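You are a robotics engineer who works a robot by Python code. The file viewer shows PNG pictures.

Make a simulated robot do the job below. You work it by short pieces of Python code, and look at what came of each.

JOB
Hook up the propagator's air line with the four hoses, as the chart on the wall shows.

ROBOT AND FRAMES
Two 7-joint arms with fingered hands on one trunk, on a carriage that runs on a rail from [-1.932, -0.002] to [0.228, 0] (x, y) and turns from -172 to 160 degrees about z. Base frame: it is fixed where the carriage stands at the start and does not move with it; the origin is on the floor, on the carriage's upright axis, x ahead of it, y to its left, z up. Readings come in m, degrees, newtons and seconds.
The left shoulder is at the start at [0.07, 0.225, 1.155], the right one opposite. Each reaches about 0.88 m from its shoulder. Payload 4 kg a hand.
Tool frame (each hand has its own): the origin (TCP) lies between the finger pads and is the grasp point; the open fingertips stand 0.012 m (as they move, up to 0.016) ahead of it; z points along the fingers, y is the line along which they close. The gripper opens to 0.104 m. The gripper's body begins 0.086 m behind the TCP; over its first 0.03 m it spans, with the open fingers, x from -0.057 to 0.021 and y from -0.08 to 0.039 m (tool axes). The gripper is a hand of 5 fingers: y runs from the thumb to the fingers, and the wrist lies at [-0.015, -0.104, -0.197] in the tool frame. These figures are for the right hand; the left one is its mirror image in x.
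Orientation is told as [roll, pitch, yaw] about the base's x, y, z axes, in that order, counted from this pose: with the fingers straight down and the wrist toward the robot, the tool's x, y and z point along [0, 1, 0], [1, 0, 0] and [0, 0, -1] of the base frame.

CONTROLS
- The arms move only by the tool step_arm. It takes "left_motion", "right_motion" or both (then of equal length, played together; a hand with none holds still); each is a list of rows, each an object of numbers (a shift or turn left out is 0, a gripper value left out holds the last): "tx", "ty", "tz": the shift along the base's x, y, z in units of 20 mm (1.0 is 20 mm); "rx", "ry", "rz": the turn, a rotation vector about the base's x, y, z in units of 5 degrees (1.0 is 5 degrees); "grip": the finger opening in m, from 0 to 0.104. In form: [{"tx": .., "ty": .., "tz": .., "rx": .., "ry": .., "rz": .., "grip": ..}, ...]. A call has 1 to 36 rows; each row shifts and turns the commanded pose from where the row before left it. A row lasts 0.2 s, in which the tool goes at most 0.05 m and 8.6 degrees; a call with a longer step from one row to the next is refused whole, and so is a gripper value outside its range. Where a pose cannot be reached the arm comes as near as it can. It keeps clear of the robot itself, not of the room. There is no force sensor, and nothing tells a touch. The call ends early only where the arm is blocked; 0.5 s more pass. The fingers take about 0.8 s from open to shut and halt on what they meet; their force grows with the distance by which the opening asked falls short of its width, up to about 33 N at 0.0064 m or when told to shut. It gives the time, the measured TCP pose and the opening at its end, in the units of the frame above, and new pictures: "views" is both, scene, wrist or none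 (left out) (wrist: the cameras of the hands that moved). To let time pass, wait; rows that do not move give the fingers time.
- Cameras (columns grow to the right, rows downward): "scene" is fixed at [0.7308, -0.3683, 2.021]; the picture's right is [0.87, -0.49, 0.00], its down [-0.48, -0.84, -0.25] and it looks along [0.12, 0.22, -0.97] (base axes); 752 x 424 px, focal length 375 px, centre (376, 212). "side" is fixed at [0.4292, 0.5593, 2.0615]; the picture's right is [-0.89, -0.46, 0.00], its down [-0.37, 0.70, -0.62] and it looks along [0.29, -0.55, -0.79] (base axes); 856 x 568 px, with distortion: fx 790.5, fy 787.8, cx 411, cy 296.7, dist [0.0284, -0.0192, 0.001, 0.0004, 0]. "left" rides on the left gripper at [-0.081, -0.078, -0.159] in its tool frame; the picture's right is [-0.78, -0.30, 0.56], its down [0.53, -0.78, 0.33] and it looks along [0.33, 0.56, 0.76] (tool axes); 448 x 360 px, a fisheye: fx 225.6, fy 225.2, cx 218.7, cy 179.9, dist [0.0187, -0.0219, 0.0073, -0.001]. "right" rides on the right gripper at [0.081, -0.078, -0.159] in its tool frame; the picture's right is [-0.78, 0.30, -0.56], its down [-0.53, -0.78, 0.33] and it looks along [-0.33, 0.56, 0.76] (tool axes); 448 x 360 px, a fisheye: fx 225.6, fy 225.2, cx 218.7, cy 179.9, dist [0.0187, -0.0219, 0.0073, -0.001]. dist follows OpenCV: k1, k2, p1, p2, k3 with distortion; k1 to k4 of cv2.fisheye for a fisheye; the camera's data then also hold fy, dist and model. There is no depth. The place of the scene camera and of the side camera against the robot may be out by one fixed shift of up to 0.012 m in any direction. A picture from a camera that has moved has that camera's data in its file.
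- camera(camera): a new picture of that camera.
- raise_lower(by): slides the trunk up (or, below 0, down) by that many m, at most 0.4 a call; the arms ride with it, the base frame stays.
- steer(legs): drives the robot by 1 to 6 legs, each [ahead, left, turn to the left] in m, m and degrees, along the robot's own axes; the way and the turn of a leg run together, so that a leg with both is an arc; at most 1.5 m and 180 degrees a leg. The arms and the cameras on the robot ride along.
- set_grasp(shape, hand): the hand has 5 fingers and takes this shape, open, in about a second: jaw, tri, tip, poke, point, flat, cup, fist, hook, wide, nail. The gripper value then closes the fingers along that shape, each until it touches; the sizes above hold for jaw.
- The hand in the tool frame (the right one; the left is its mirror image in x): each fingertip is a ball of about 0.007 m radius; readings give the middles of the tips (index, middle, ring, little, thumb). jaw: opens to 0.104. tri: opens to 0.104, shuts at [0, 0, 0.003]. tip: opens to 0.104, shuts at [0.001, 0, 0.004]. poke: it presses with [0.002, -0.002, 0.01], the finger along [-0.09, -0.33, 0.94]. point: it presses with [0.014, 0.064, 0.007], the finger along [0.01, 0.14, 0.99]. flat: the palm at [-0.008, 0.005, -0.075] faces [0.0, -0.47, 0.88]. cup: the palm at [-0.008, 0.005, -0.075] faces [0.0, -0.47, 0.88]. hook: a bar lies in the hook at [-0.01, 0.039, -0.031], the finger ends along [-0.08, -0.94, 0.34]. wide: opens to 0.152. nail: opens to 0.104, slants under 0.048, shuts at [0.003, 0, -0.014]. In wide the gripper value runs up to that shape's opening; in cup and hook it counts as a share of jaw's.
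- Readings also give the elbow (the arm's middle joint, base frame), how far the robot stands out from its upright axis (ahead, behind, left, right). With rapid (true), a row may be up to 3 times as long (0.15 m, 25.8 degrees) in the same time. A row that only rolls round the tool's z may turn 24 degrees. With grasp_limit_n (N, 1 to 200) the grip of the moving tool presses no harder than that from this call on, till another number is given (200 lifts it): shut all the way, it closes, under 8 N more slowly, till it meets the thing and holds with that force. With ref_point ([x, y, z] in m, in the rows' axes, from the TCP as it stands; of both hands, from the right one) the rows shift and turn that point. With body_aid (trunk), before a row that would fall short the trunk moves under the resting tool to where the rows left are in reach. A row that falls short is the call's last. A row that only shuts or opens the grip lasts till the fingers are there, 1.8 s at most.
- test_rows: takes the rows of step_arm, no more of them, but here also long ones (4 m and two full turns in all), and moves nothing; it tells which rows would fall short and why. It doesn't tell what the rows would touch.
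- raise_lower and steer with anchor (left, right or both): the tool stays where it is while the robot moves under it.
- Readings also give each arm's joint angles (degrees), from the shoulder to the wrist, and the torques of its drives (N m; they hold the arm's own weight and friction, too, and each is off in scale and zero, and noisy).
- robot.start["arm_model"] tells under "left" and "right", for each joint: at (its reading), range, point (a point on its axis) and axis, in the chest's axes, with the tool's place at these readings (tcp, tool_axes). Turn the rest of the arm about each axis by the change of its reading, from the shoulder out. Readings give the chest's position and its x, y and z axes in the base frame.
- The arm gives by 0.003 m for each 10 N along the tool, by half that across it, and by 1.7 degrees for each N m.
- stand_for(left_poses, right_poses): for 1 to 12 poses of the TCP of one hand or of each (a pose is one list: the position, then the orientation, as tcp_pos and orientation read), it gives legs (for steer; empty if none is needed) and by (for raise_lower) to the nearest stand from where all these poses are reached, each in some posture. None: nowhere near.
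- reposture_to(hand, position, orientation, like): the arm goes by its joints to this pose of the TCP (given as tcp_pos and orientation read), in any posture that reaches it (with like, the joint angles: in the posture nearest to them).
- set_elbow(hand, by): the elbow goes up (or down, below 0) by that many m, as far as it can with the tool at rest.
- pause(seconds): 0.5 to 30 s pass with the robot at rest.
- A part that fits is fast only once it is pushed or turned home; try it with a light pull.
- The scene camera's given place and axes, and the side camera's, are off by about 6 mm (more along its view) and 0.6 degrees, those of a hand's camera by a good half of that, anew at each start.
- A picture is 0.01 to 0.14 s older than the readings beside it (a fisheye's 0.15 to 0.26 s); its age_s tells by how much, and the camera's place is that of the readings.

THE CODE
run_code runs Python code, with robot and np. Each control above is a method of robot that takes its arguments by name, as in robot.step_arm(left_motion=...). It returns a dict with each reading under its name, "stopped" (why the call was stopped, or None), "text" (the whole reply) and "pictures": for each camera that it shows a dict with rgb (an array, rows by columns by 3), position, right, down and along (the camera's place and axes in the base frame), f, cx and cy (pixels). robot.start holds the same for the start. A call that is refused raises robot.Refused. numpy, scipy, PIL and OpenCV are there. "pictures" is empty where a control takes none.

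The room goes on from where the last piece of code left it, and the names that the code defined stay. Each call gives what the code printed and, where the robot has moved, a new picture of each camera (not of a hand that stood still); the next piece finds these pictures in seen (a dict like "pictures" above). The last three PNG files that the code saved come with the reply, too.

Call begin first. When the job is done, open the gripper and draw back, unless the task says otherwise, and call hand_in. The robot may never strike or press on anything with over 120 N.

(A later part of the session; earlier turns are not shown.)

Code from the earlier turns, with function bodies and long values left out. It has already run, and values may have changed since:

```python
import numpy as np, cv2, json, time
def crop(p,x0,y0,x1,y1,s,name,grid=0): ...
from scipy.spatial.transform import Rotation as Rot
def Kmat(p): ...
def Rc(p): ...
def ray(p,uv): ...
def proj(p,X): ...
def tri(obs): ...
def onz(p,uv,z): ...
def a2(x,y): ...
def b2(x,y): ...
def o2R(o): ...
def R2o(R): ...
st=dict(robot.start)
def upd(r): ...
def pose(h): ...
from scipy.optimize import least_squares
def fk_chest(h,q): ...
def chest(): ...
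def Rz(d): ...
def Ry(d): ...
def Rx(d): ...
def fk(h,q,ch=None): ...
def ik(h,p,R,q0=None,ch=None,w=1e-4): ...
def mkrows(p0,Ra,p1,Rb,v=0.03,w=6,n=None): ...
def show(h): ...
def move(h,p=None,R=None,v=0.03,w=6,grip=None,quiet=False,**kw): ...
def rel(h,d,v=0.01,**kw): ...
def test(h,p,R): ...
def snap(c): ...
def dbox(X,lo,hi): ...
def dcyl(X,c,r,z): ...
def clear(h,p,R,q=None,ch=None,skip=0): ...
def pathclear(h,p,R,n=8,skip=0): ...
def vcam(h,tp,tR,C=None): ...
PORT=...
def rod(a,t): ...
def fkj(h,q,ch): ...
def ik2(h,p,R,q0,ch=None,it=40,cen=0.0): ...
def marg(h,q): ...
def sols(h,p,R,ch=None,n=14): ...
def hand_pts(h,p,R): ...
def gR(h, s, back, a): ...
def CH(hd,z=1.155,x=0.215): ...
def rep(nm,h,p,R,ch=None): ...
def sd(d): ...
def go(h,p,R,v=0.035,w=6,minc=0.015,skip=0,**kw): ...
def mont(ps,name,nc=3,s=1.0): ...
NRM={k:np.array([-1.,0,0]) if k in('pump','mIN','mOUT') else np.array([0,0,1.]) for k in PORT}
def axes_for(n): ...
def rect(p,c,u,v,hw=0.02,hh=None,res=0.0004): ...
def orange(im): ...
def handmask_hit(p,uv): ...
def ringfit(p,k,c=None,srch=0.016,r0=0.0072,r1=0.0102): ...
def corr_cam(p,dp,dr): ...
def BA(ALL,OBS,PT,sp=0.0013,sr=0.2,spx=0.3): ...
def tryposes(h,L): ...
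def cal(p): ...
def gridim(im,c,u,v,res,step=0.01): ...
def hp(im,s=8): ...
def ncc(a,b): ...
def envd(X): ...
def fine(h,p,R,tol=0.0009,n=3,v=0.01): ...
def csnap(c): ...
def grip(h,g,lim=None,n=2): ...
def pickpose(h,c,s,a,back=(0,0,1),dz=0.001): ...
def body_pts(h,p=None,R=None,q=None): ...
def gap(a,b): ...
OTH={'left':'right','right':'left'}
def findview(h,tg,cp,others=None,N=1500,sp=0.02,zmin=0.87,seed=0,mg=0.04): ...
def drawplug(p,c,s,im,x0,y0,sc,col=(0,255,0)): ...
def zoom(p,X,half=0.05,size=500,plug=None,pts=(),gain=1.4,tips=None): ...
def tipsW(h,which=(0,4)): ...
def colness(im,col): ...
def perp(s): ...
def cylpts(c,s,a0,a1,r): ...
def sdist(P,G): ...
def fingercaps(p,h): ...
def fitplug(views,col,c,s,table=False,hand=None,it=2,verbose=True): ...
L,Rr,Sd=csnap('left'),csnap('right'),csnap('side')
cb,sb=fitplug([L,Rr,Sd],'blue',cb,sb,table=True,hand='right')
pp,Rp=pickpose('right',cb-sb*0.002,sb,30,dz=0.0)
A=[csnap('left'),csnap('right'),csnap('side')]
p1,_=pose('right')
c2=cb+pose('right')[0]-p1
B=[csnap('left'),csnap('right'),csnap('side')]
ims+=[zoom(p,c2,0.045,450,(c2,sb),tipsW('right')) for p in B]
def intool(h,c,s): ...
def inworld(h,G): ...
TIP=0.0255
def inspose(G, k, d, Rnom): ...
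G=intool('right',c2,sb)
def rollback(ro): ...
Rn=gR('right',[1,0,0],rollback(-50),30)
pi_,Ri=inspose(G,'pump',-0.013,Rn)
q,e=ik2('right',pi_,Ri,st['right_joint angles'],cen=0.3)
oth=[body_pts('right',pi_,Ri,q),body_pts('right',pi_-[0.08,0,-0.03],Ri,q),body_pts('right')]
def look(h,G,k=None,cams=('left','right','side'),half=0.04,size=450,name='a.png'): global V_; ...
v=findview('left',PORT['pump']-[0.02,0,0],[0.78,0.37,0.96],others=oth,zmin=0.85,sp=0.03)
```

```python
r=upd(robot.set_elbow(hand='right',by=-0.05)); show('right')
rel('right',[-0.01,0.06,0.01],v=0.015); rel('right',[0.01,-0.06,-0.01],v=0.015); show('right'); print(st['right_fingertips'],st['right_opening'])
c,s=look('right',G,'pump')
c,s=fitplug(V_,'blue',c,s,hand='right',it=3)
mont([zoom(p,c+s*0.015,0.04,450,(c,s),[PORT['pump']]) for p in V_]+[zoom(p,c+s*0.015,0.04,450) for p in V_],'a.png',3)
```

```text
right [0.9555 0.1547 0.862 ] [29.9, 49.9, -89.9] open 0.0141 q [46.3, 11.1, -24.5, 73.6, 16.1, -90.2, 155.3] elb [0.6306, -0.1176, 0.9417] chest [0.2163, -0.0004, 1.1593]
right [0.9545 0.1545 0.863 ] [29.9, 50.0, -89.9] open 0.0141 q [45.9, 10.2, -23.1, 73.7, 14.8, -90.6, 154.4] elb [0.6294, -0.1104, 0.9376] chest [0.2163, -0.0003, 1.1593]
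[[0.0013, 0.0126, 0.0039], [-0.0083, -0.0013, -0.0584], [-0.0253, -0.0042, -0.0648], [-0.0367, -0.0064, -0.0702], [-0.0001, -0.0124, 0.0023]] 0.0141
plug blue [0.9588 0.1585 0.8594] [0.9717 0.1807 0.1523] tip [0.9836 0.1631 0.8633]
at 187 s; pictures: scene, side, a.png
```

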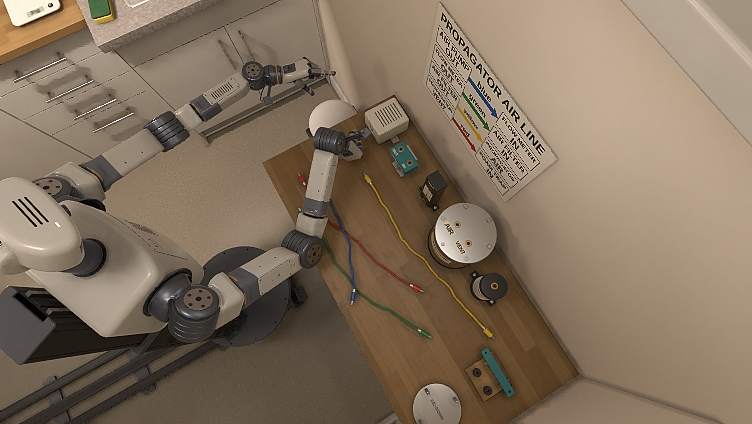

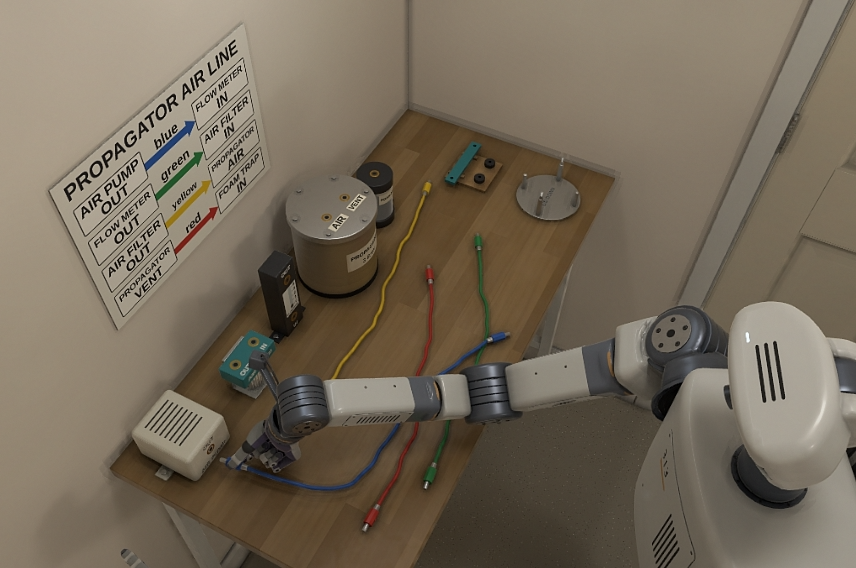

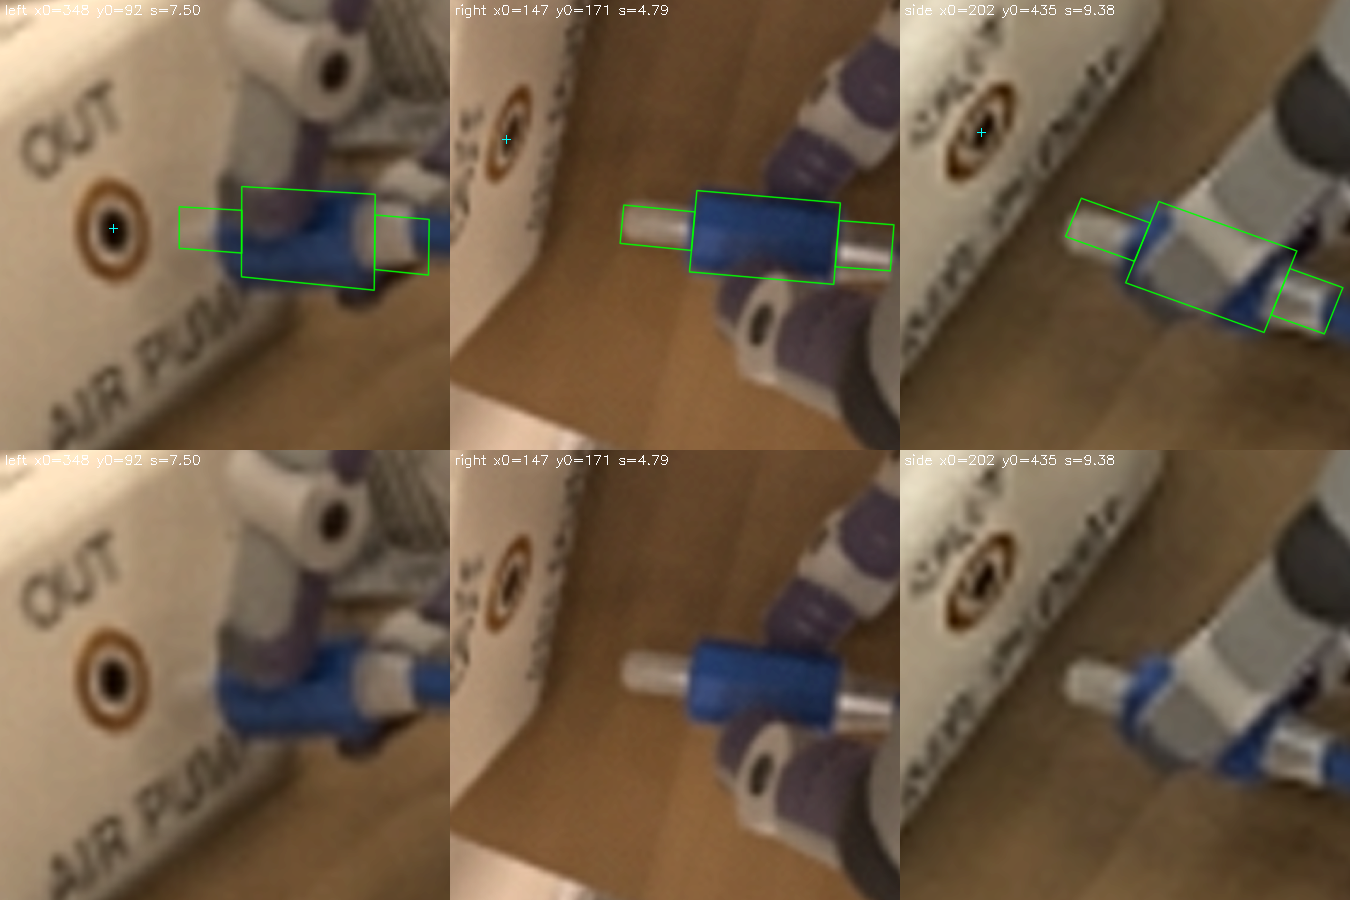

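```python
ZM=[]
def zoom(p,X,half=0.05,size=500,plug=None,pts=(),gain=1.4,tips=None):
    X=np.array(X,float); uv=proj(p,X); r=int(np.ceil(half/np.linalg.norm(X-p['position'])*p['f'])); sc=size/(2*r)
    x0,y0=int(uv[0])-r,int(uv[1])-r
    A=np.array([[sc,0,(-x0+.5)*sc-.5],[0,sc,(-y0+.5)*sc-.5]]); im=cv2.warpAffine(np.asarray(p['rgb']),A,(size,size),flags=cv2.INTER_CUBIC)
    im=np.clip(im*gain,0,255).astype(np.uint8).copy()
    if plug is not None: drawplug(p,np.array(plug[0]),plug[1],im,x0,y0,sc)
    for Y in pts:
        u=(proj(p,Y)-[x0,y0]+.5)*sc-.5; cv2.drawMarker(im,(int(round(u[0])),int(round(u[1]))),(0,255,255),cv2.MARKER_CROSS,9,1)
    cv2.putText(im,p['cam'],(4,14),0,0.45,(255,255,255),1); p['zm']=(x0,y0,sc,size)
    return im
def unz(p,x,y):
    x0,y0,sc,size=p['zm']; return np.array([(x%size+.5)/sc-.5+x0,(y%size+.5)/sc-.5+y0])
def manual(V,pts,c,s):
    # pts: (view index, x, y in the montage, axial place or None)
    a,b=perp(s)
    def un(x): ss=s+a*x[3]*50+b*x[4]*50; return c+x[:3],ss/np.linalg.norm(ss)
    def f(x):
        cc,ss=un(x); r=[]
        for i,u,v,t in pts:
            o,d=ray(V[i],unz(V[i],u,v))
            if t is None: n=np.cross(d,ss); r+=[(cc-o)@n/np.linalg.norm(n)]
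            else: w=cc+ss*t-o; r+=list(w-d*(w@d))
        return np.r_[np.array(r)*1000,x*10]
    so=least_squares(f,np.zeros(5),x_scale=1e-3); cc,ss=un(so.x); print('manual',cc,ss,'tip',cc+ss*TIP,'res',np.round(np.abs(so.fun).max(),2)); return cc,ss
def anchor(p,ks):
    d=[];
    for k in ks:
        o=ringfit(p,k,srch=0.004)
        if o and o[1]>0.75:
            a=ray(p,o[0])[1]; b=PORT[k]-p['position']; d.append(b-a*(b@a))
    if not d: return p
    d=np.mean(d,0)
    if np.linalg.norm(d)>0.003: return p
    q=dict(p); q['position']=p['position']+d; q['anch']=d; return q
def report(k,c,s):
    n=-NRM[k]; t=c+s*TIP-PORT[k]; print('tip rel port mm',np.round(t*1000,1),'depth',round(t@n*1000,1),'angle',round(np.degrees(np.arccos(s@n)),1),'s',s)
def meas(h,col,k,G,cams=('left','right','side'),fit=True,half=0.04):
    global V_
    V_=[anchor(csnap(c),[k]) for c in cams]; c,s=inworld(h,G)
    if fit: c,s=fitplug(V_,col,c,s,hand=h,it=3,verbose=False)
    report(k,c,s); m=c+s*0.01
    mont([zoom(p,m,half,450,(c,s),[PORT[k]]) for p in V_]+[zoom(p,m,half,450) for p in V_],'a.png',len(V_)); return c,s
for p in V_: zoom(p,c+s*0.015,0.04,450)
c,s=manual(V_,[(0,200,238,None),(0,415,232,-0.023),(1,622,222,TIP),(1,893,256,-0.023),(2,1068,228,TIP),(2,1325,311,-0.023)],c,s)
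G=intool('right',c,s); print(G)
pi_,Ri=inspose(G,'pump',0.006,pose('right')[1]); print(R2o(Ri),ik2('right',pi_,Ri,st['right_joint angles']),clear('right',pi_+[0.02,0,0],Ri,skip=2))
go('right',pi_-[0.008,0,0],Ri,v=0.005,w=3,minc=0.005); fine('right',pi_,Ri,v=0.004)
c,s=meas('right','blue','pump',G)
```

```text
manual [0.9593 0.1597 0.8599] [0.9819 0.1797 0.0593] tip [0.9843 0.1643 0.8614] res 0.82
(array([ 0.0012, -0.0009,  0.0075]), array([ 0.8025, -0.1599,  0.5748]))
[  24.6506   49.5784 -104.2729] (array([ 50.176 ,   7.1381, -21.807 ,  65.7494,  11.5197, -92.3843, 162.1991]), np.float64(4.14470080306732e-05)) (0.018, 'pump', 16)
right [0.9645 0.1528 0.862 ] [24.5, 49.4, -104.5] open 0.0141 q [49.1, 7.0, -21.7, 67.6, 11.0, -93.5, 162.6] elb [0.6321, -0.0903, 0.9517] chest [0.2162, -0.0001, 1.1593]
   err mm [-0.4  0.8 -1.8] deg [-0.15  0.14 -0.11]
fine right [0.9735 0.1511 0.863 ] err [ 0.6 -0.9 -0.8] [ 0.  -0.4  0.1] q [49.8, 7.1, -21.4, 66.0, 10.9, -92.0, 161.9]
tip rel port mm [-6.3 -1.6  2.6] depth -6.3 angle 6.9 s [0.9927 0.025  0.1177]
at 191 s; pictures: scene, right, side, a.png
```

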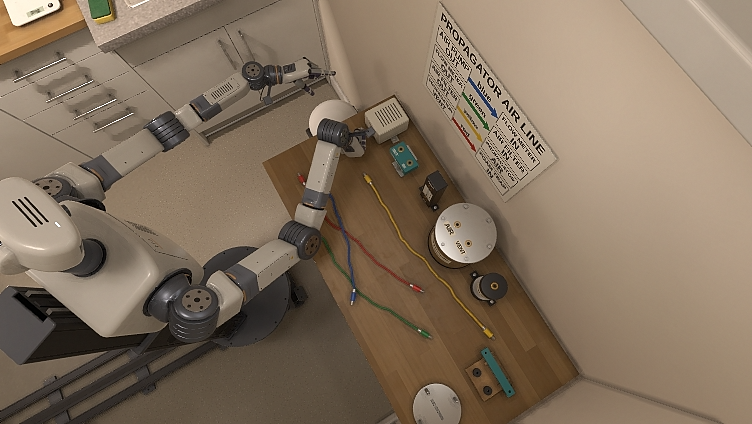

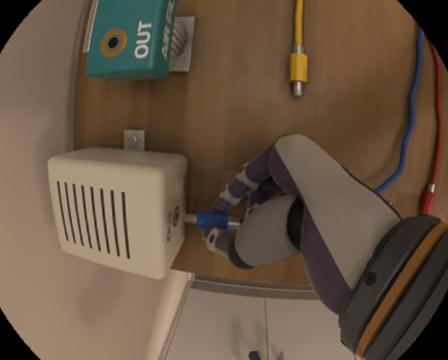

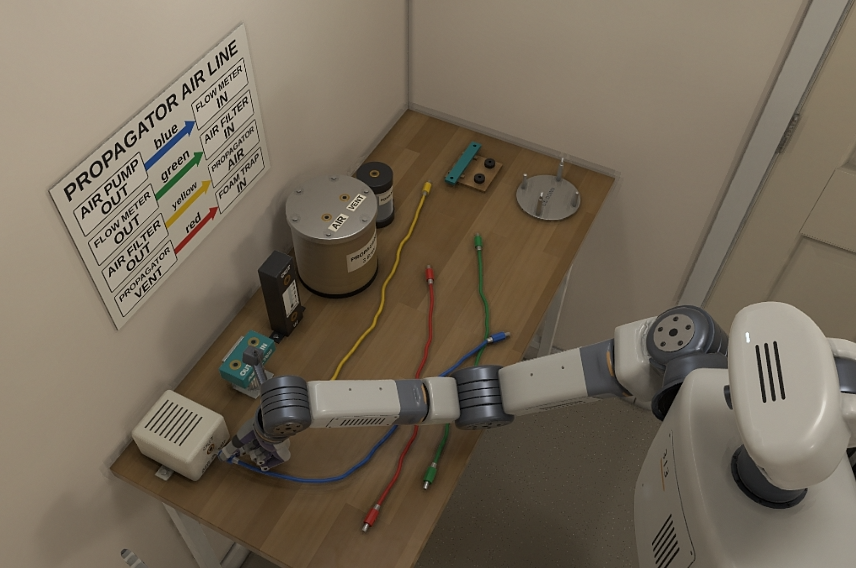

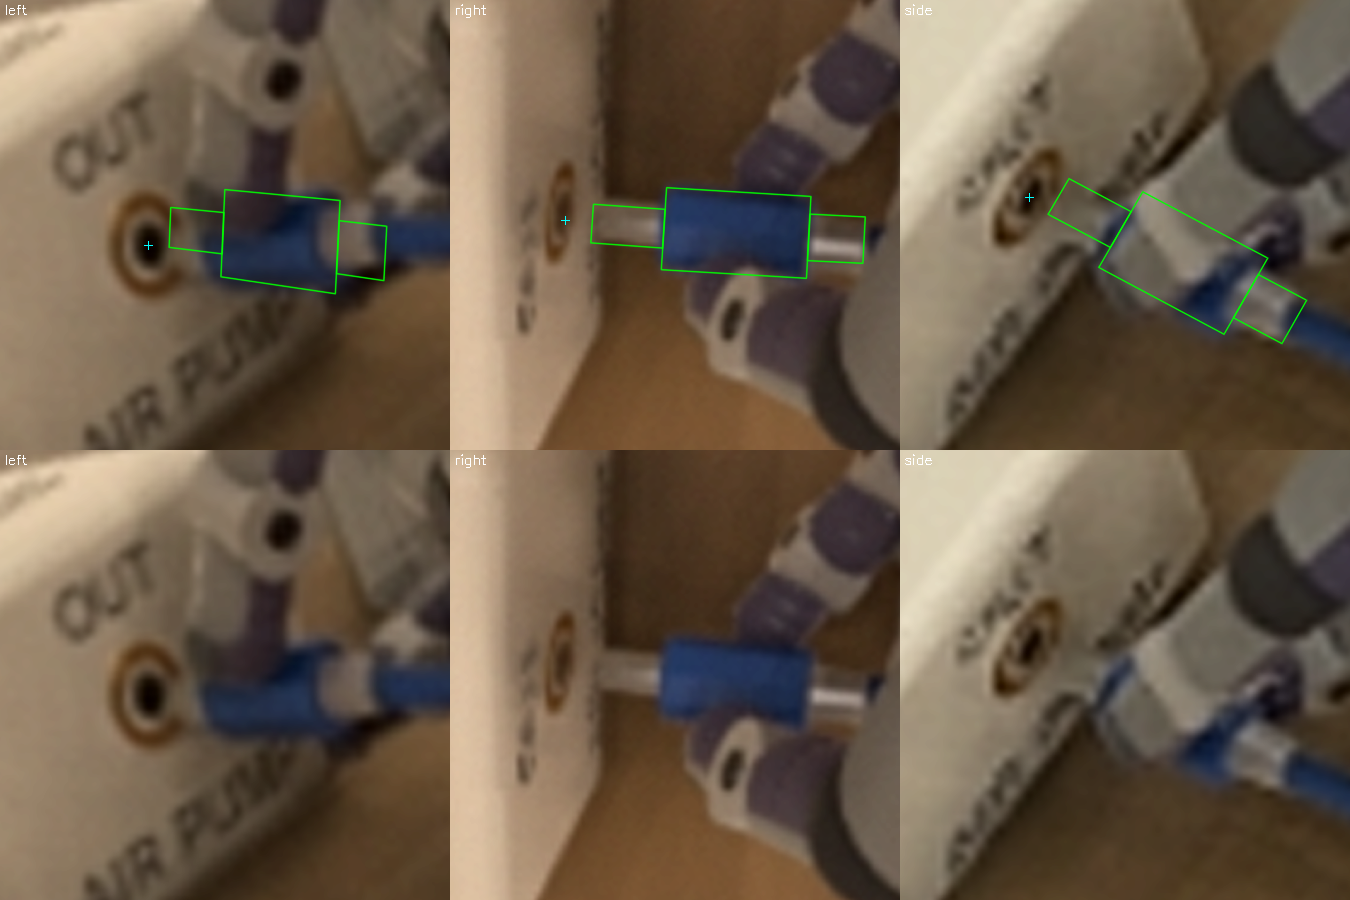

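```python
def anchor_click(p,k,x,y):
    a=ray(p,unz(p,x,y))[1]; b=PORT[k]-p['position']; p['position']=p['position']+b-a*(b@a)
anchor_click(V_[1],'pump',560,213)
c,s=manual(V_,[(0,185,243,None),(0,380,237,-0.023),(1,595,222,TIP),(1,865,240,-0.023),(2,1075,215,None),(2,1290,318,-0.023)],c,s)
report('pump',c,s)
def advance(h,k,c,s,depth,v=0.002,lat=1.0):
    n=-NRM[k]; t=c+s*TIP-PORT[k]; l=t-n*(t@n)
    if lat and np.linalg.norm(l)>0.0004: rel(h,-l*lat,v=0.003)
    rel(h,n*(depth-t@n),v=v); show(h)
G=intool('right',c,s); tq0=np.array(st['right_joint torques'])
advance('right','pump',c,s,0.004)
print(np.array(st['right_joint torques'])-tq0,st['right_fingertips'])
c,s=meas('right','blue','pump',G,fit=False)
```

```text
manual [0.9776 0.155  0.8606] [0.9986 0.0498 0.0183] tip [1.003  0.1563 0.861 ] res 0.52
tip rel port mm [-6.8  0.   0.6] depth -6.8 angle 3.0 s [0.9986 0.0498 0.0183]
right [0.9834 0.15   0.8619] [25.4, 49.8, -103.7] open 0.0141 q [51.0, 7.0, -21.1, 63.1, 11.1, -90.4, 161.0] elb [0.6379, -0.0862, 0.9604] chest [0.2151, 0.0002, 1.1568]
[-0.45  0.78 -0.05 -0.55 -0.4   0.14  0.03] [[0.0013, 0.0126, 0.0039], [-0.0083, -0.0013, -0.0584], [-0.0253, -0.0042, -0.0648], [-0.0367, -0.0064, -0.0702], [-0.0006, -0.013, 0.0025]]
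tip rel port mm [ 3.1 -1.1 -0.4] depth 3.1 angle 3.0 s [0.9986 0.0485 0.0199]
at 192 s; pictures: scene, right, side, a.png
```

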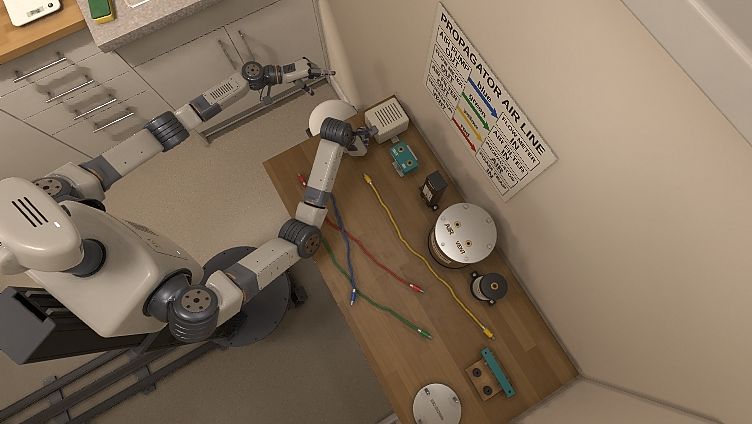

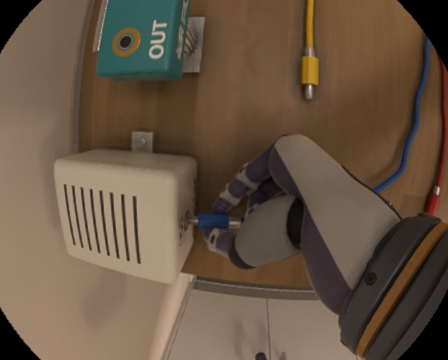

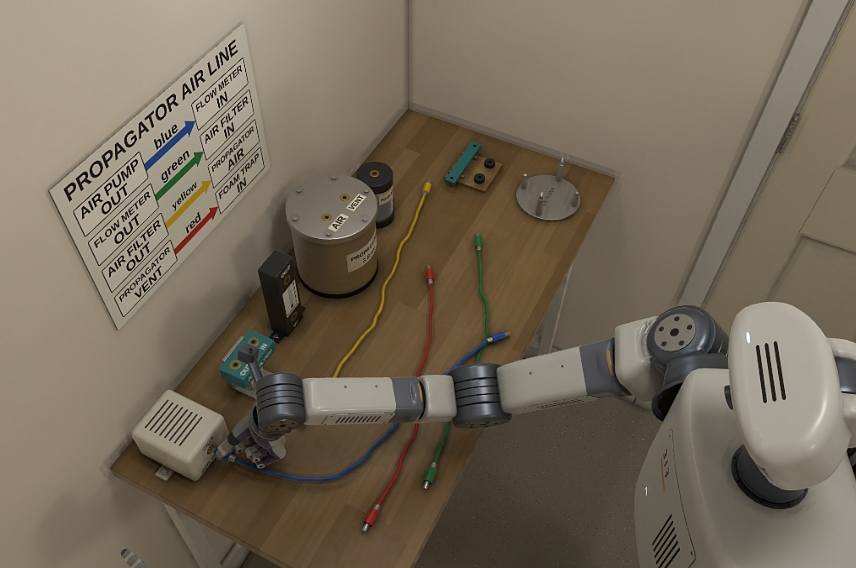

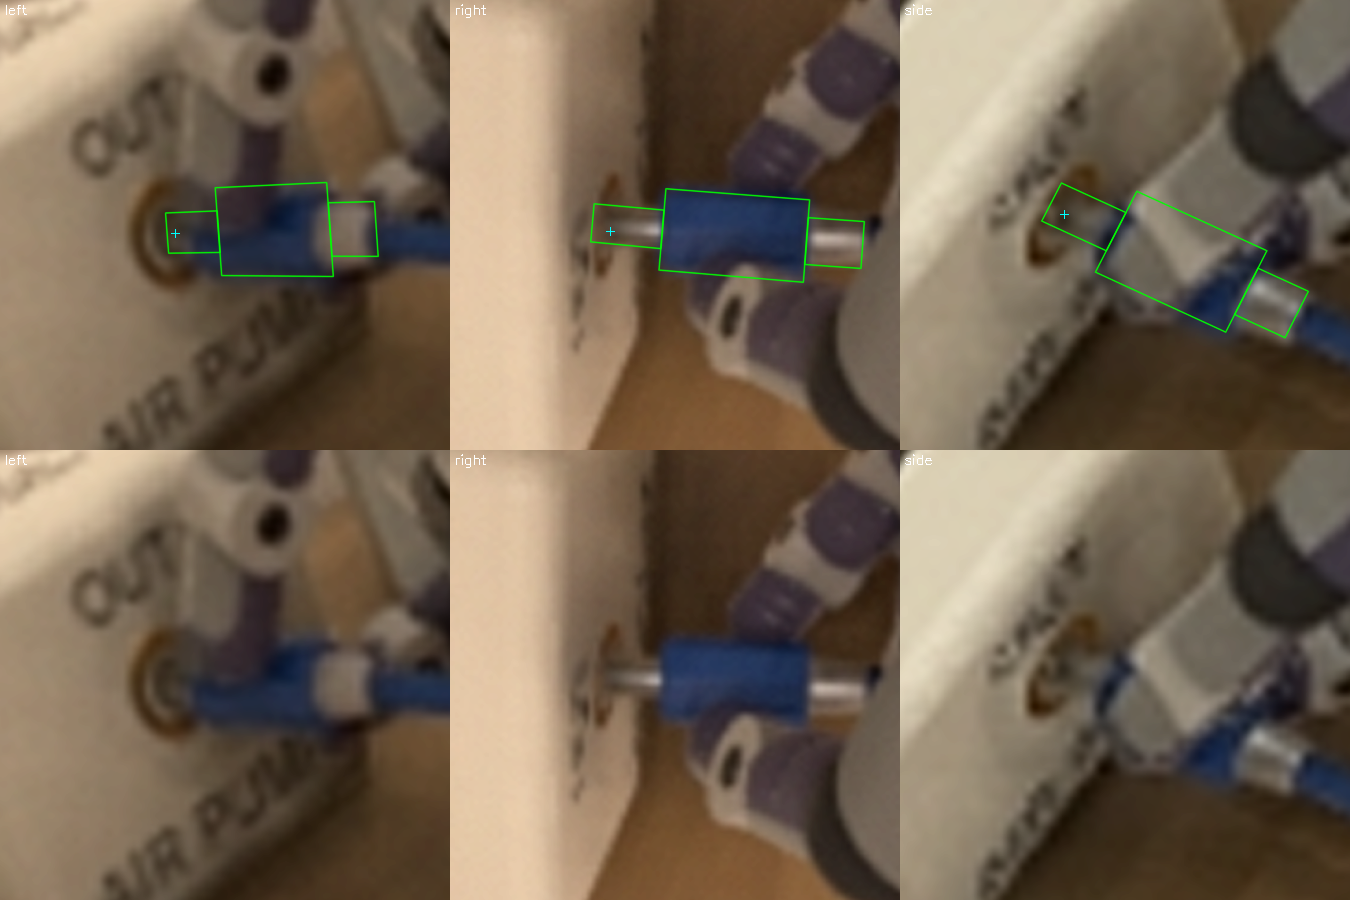

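```python
def force(h,tq0):
    J=fkj(h,np.array(st[h+'_joint angles'],float),chest())[3]; d=np.array(st[h+'_joint torques'])-tq0
    W=np.array([1,1,1,1,2,2,2.]); return np.linalg.lstsq(J[:3].T*W[:,None],d*W,rcond=None)[0]
def pushes(h,k,G,steps,cams=None,name='a.png',size=330,v=0.0015):
    n=-NRM[k]; tq0=np.array(st[h+'_joint torques']); ims=[[] for _ in (cams or [h,OTH[h]])]
    for d in steps:
        r=rel(h,n*d if np.isscalar(d) else d,v=v); c,s=inworld(h,G); t=c+s*TIP-PORT[k]
        print('step',d,'nominal tip',np.round(t*1000,1),'F',np.round(force(h,tq0),1),'open',st[h+'_opening'],st[h+'_fingertips'][0],st[h+'_fingertips'][4])
        for j,cm in enumerate(cams or [h,OTH[h]]):
            p=csnap(cm); ims[j].append(zoom(p,PORT[k]-n*0.015,0.032,size,None,[PORT[k]]))
        if r['stopped']: break
    mont(sum(ims,[]),name,len(ims[0]))
pushes('right','pump',G,[0.003,0.003,0.003,0.003])
```

```text
step 0.003 nominal tip [ 3.8 -0.6  0.1] F [2.1 0.4 0.5] open 0.0132 [0.0015, 0.0122, 0.0039] [-0.0019, -0.0118, 0.0016]
step 0.003 nominal tip [ 8.1 -0.9  0.3] F [ 3.  -0.3 -0. ] open 0.0132 [0.0015, 0.0122, 0.0039] [-0.0019, -0.0118, 0.0016]
step 0.003 nominal tip [ 8.2 -1.   0.9] F [ 8.1  0.2 -1.3] open 0.0136 [0.0015, 0.0122, 0.0039] [-0.0019, -0.0118, 0.0016]
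step 0.003 nominal tip [12.   1.   0.3] F [ 7.1 -0.2 -1.5] open 0.0136 [0.0015, 0.0122, 0.0039] [-0.0013, -0.012, 0.0021]
at 196 s; pictures: scene, right, side, a.png
```

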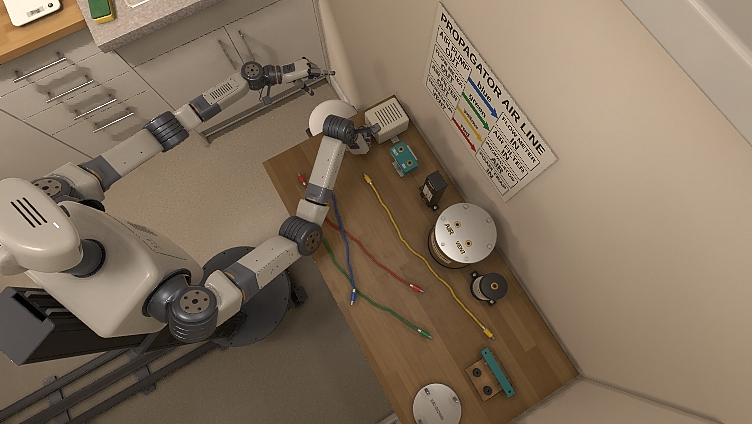

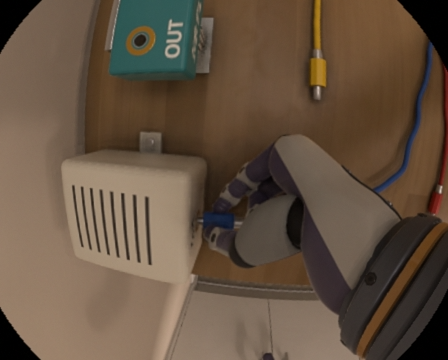

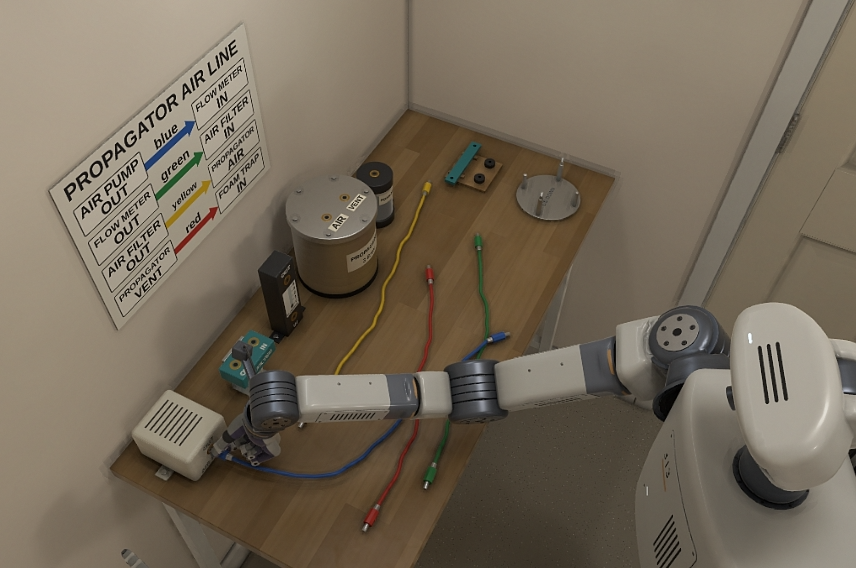

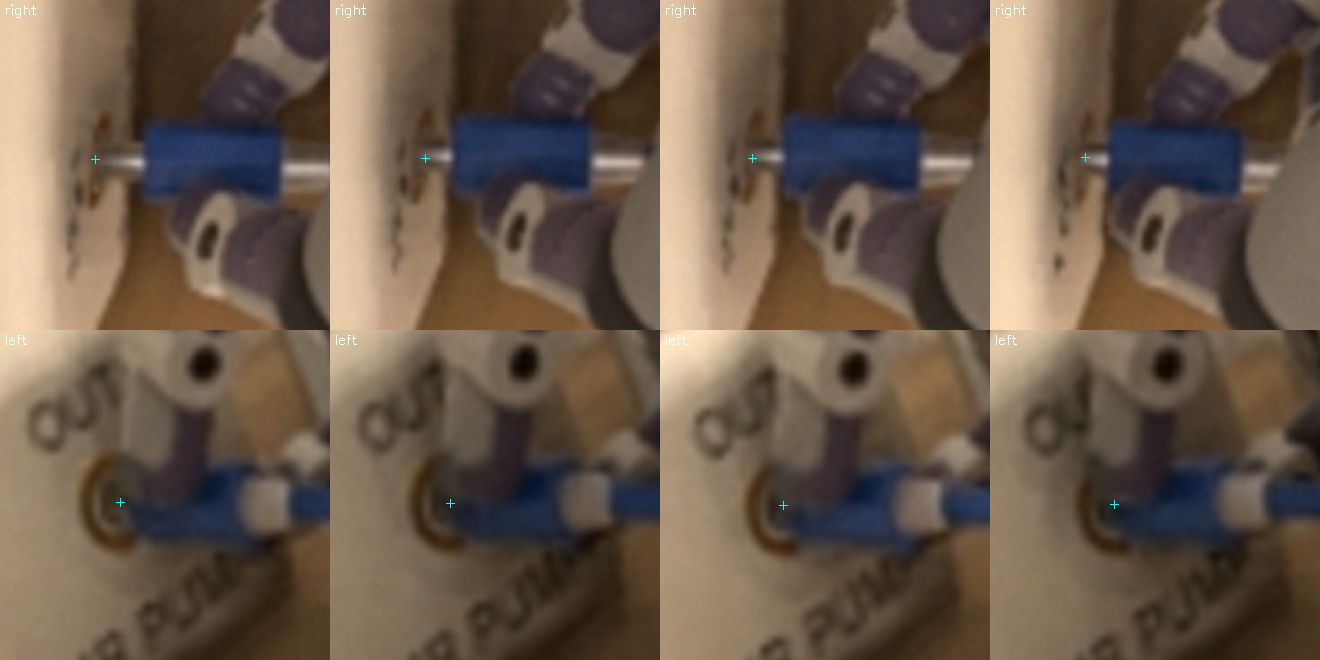

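```python
rel('right',[-0.002,0,0],v=0.002)
grip('right',0.024)
A=[csnap('right'),csnap('left')]
rel('right',[-0.008,0,0],v=0.004); show('right'); print(tipsW('right'),np.mean(tipsW('right'),0)-PORT['pump'])
B=[csnap('right'),csnap('left')]
mont([zoom(p,PORT['pump']-[0.015,0,0],0.035,450,None,[PORT['pump']]) for p in A+B],'a.png',2)
```

```text
right opening 0.0256 tips [-0.0001, 0.0184, 0.0041] [-0.0082, -0.0035, -0.0494] [-0.0012, -0.019, 0.0025]
right [0.9857 0.1499 0.8617] [25.2, 49.4, -104.2] open 0.0267 q [52.0, 7.3, -22.2, 62.0, 11.9, -90.2, 161.6] elb [0.6415, -0.0871, 0.9646] chest [0.2159, 0.0009, 1.1578]
[array([0.9851, 0.1406, 0.8453]), array([0.9894, 0.1643, 0.8753])] [-0.0226 -0.0038 -0.0001]
at 199 s; pictures: scene, right, side, a.png
```

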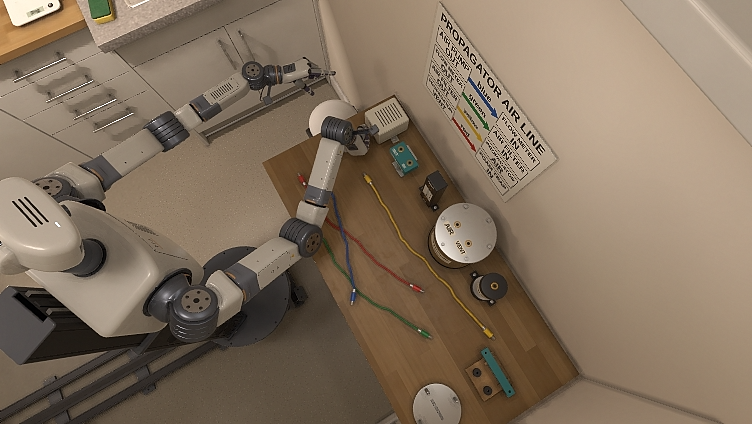

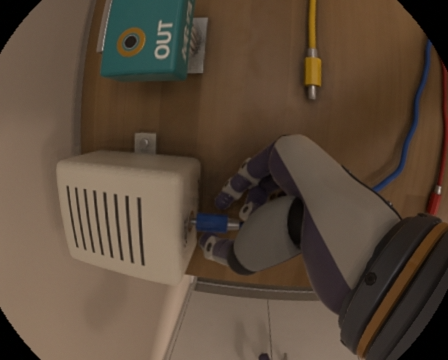

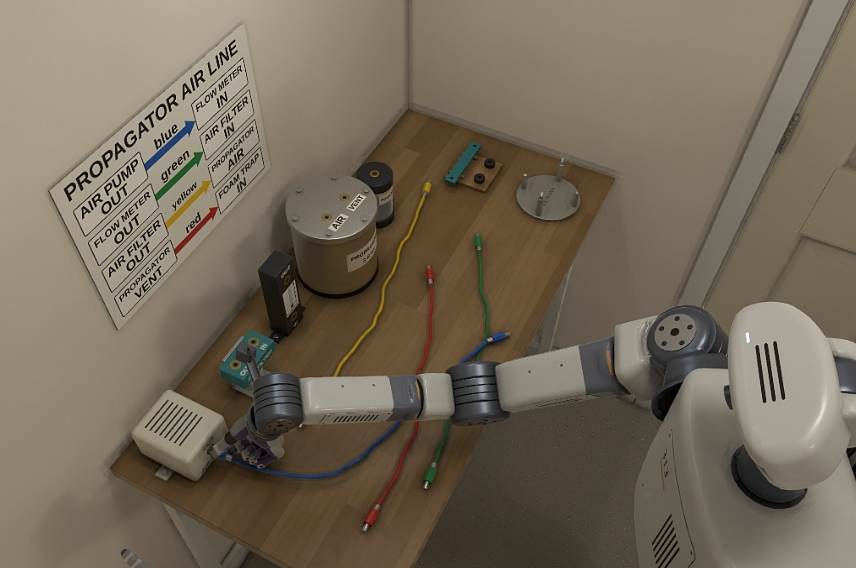

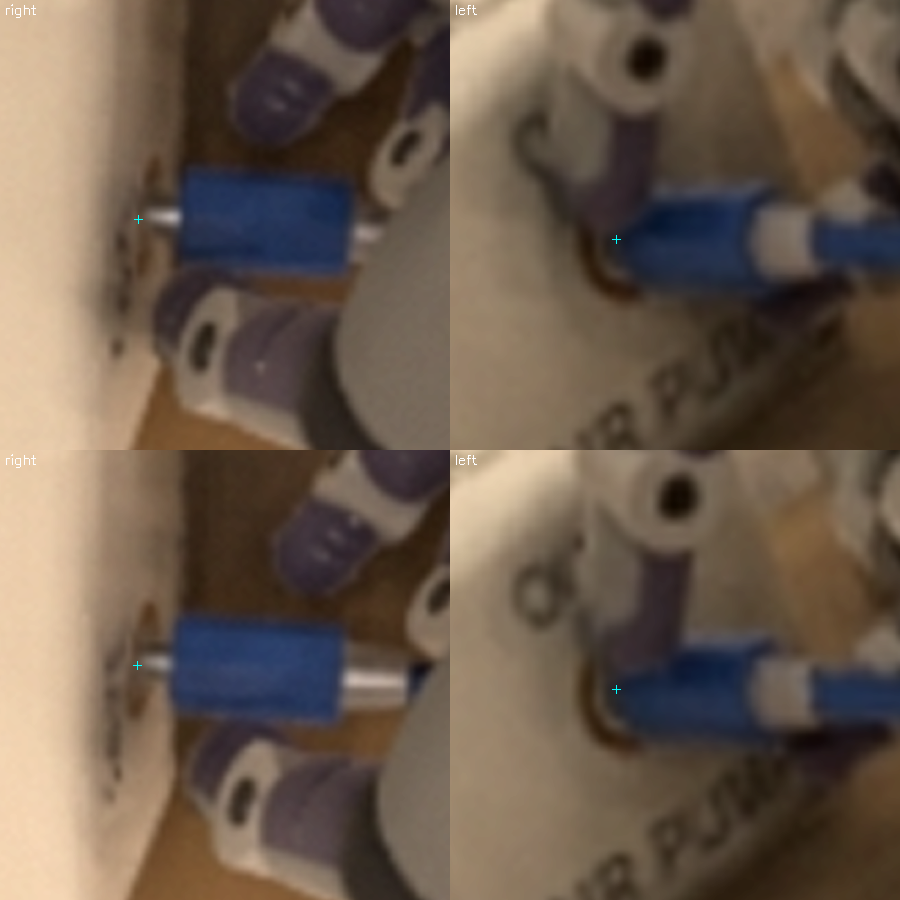

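```python
def regrasp_pose(h,k,back,dist,a=30,deep=0.001):
    n=-NRM[k]; R=gR(h,n,back,a); b=np.array(back,float); b-=n*(b@n); b/=np.linalg.norm(b)
    return PORT[k]-n*dist-b*deep-R@np.array([0,0,0.003]),R
p_,R_=regrasp_pose('right','pump',rollback(-50),0.025,a=28)
move('right',p_,R_,v=0.003,w=3,quiet=True); fine('right',p_,R_,v=0.003,n=2)
grip('right',0,lim=10); grip('right',0,lim=28)
G=intool('right',PORT['pump']-[0.0185,0,0],[1,0,0])
pushes('right','pump',G,[0.002,0.003,0.003,0.002])
```

```text
fine right [0.9831 0.1553 0.8614] err [-0.3  0.3 -0.1] [ 0.3 -0.4 -0.2] q [50.0, 9.7, -22.0, 64.9, 16.3, -86.6, 150.3]
right opening 0.0104 tips [0.0009, 0.0133, 0.0045] [-0.0095, -0.0028, -0.0526] [-0.0006, -0.011, 0.0026]
right opening 0.0087 tips [0.0009, 0.0133, 0.0045] [-0.0093, -0.0022, -0.0592] [-0.0002, -0.0101, 0.0033]
step 0.002 nominal tip [9.9 1.2 0.5] F [4.2 0.4 0.6] open 0.0087 [0.0009, 0.0133, 0.0045] [-0.0009, -0.01, 0.002]
step 0.003 nominal tip [ 9.9 -1.1 -0.4] F [8.2 1.3 0. ] open 0.0087 [0.0009, 0.0133, 0.0045] [-0.0021, -0.0093, 0.0024]
step 0.003 nominal tip [10.  -0.1 -1.9] F [14.1  1.8  0.3] open 0.0088 [0.0009, 0.0133, 0.0045] [-0.0021, -0.009, 0.0014]
step 0.002 nominal tip [11.3 -0.1 -1.1] F [17.3  2.7 -1. ] open 0.0087 [0.0009, 0.0133, 0.0045] [-0.0027, -0.0092, 0.002]
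at 207 s; pictures: scene, right, side, a.png
```

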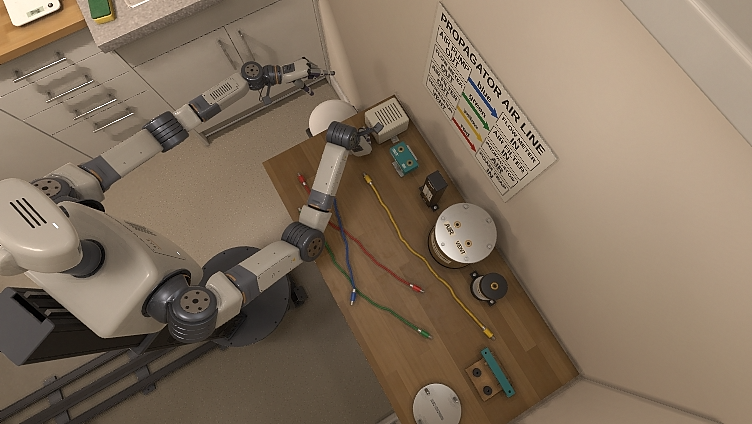

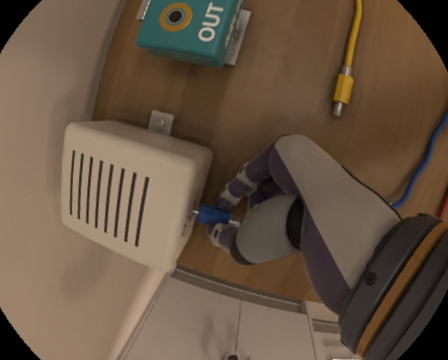

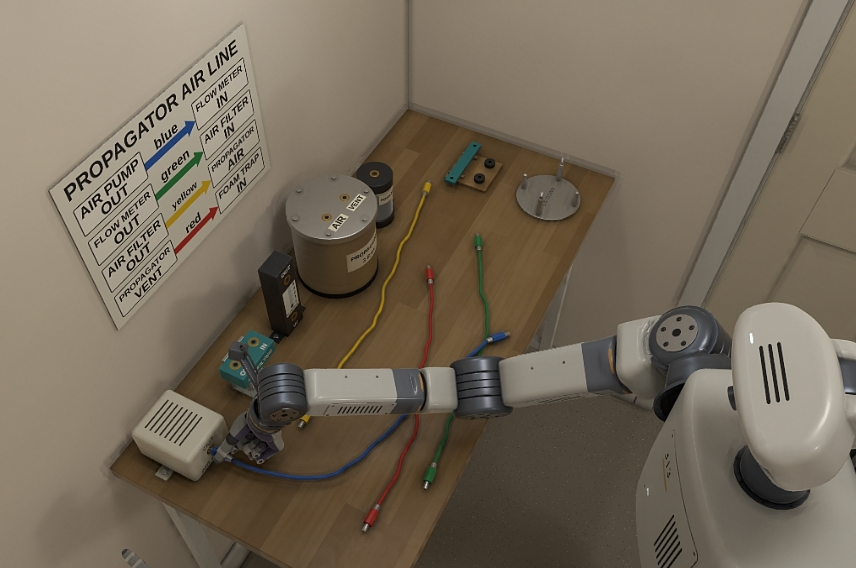

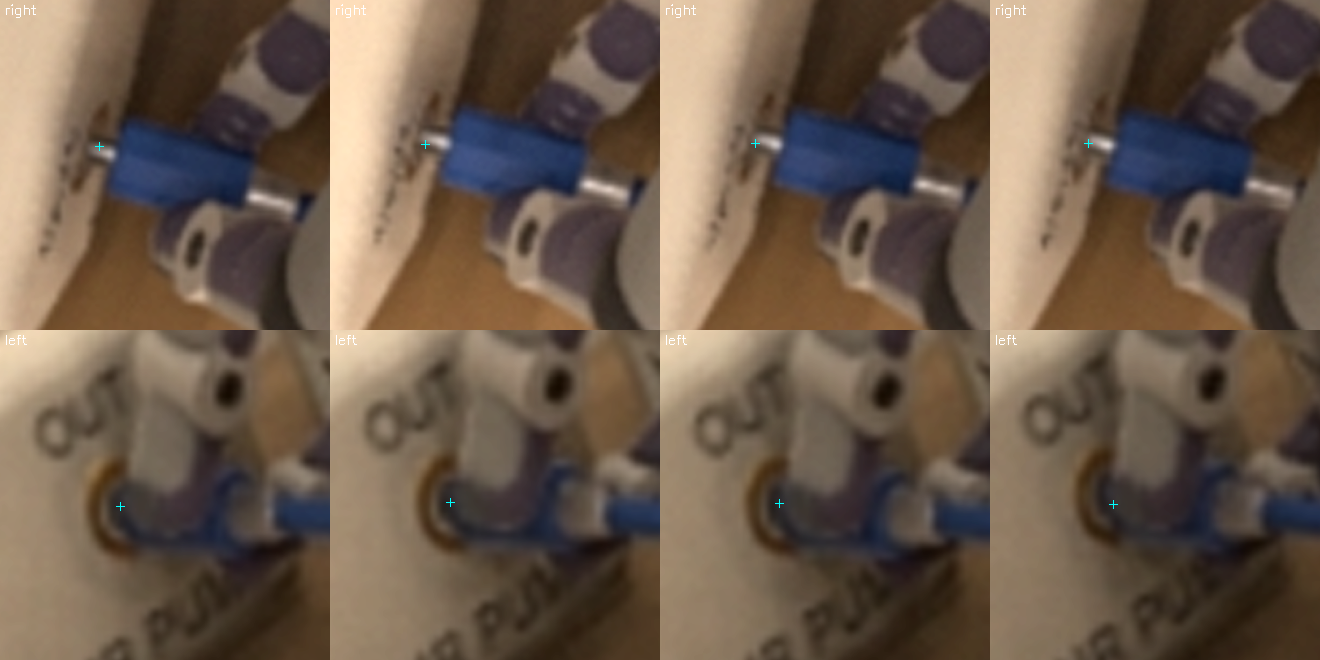

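```python
V_=[csnap(c) for c in('left','right','side')]
c0=PORT['pump']-[0.0175,0,0]; s0=np.array([1.,0,0])
mont([zoom(p,c0,0.035,450,(c0,s0),[PORT['pump']]) for p in V_]+[zoom(p,c0,0.035,450) for p in V_],'a.png',3)
show('right')
```

```text
right [0.9873 0.1553 0.8607] [28.0, 50.2, -90.3] open 0.0087 q [51.1, 9.4, -21.8, 62.2, 16.7, -85.7, 149.4] elb [0.644, -0.0998, 0.9638] chest [0.2129, -0.0005, 1.1589]
at 207 s; pictures: a.png
```

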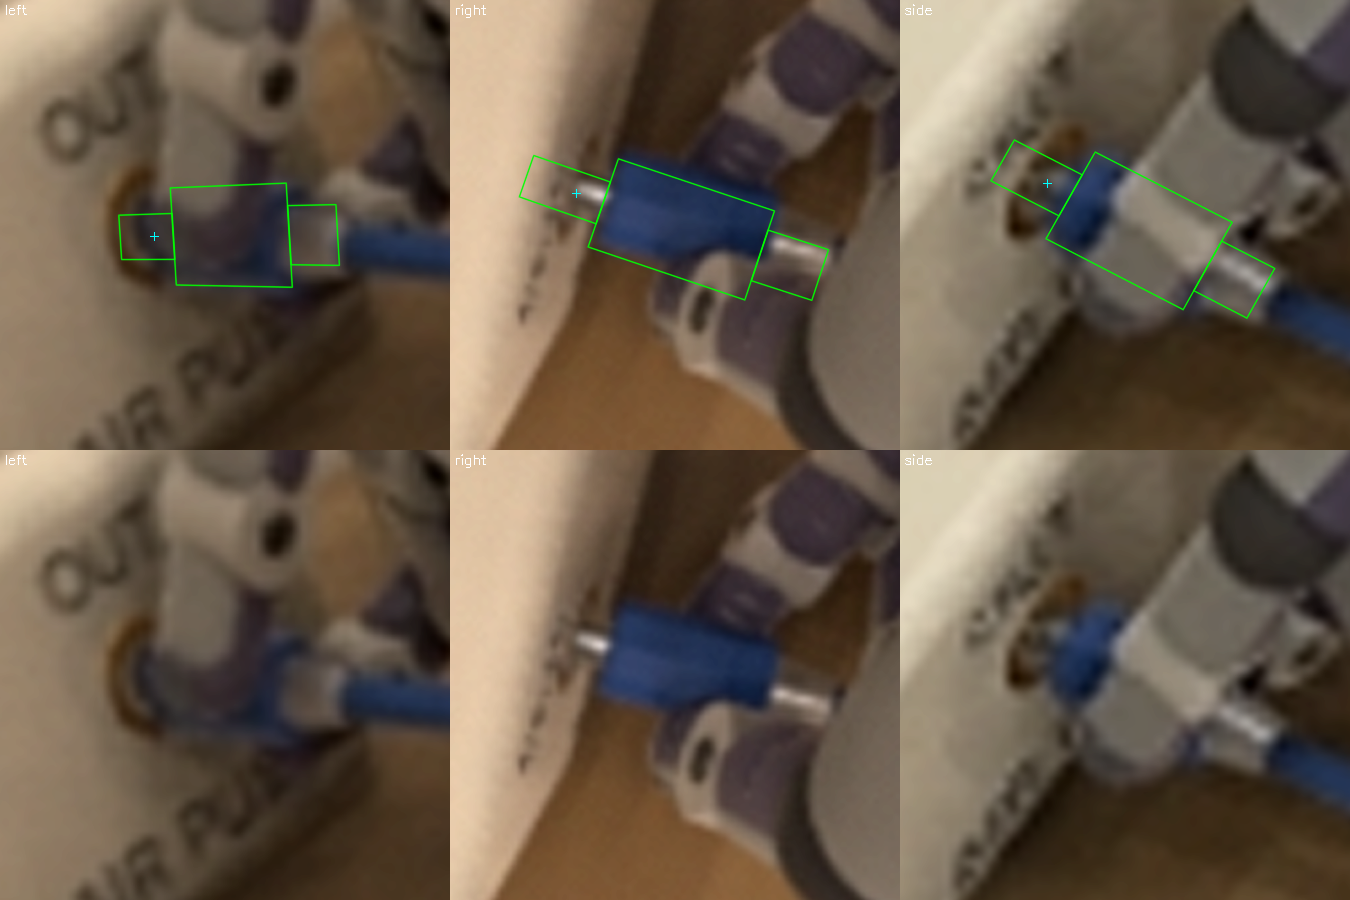

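```python
pushes('right','pump',G,[np.array([-0.002,0.002,0.001]),np.array([0,0.002,0.0005]),np.array([0.002,0,0]),np.array([0.002,0,0])])
V_=[csnap(c) for c in('left','right','side')]
mont([zoom(p,c0,0.035,450,(c0,s0),[PORT['pump']]) for p in V_],'b.png',3)
```

```text
step [-0.002  0.002  0.001] nominal tip [10.9  0.4 -0.9] F [-3.4  0.5  1.3] open 0.0087 [0.0009, 0.0133, 0.0045] [-0.0019, -0.0094, 0.0021]
step [0.     0.002  0.0005] nominal tip [11.7  2.3 -0.9] F [-5.8  0.8  1.4] open 0.0087 [0.0009, 0.0133, 0.0045] [-0.0009, -0.0104, 0.0021]
step [0.002 0.    0.   ] nominal tip [12.   2.6 -0.8] F [-4.3  0.2  2.5] open 0.0087 [0.0009, 0.0133, 0.0045] [-0.0009, -0.0104, 0.0021]
step [0.002 0.    0.   ] nominal tip [15.7  1.7  0.4] F [-3.8  0.8  2. ] open 0.0087 [0.0009, 0.0133, 0.0045] [-0.0009, -0.0104, 0.0021]
at 210 s; pictures: scene, right, side, a.png, b.png
```

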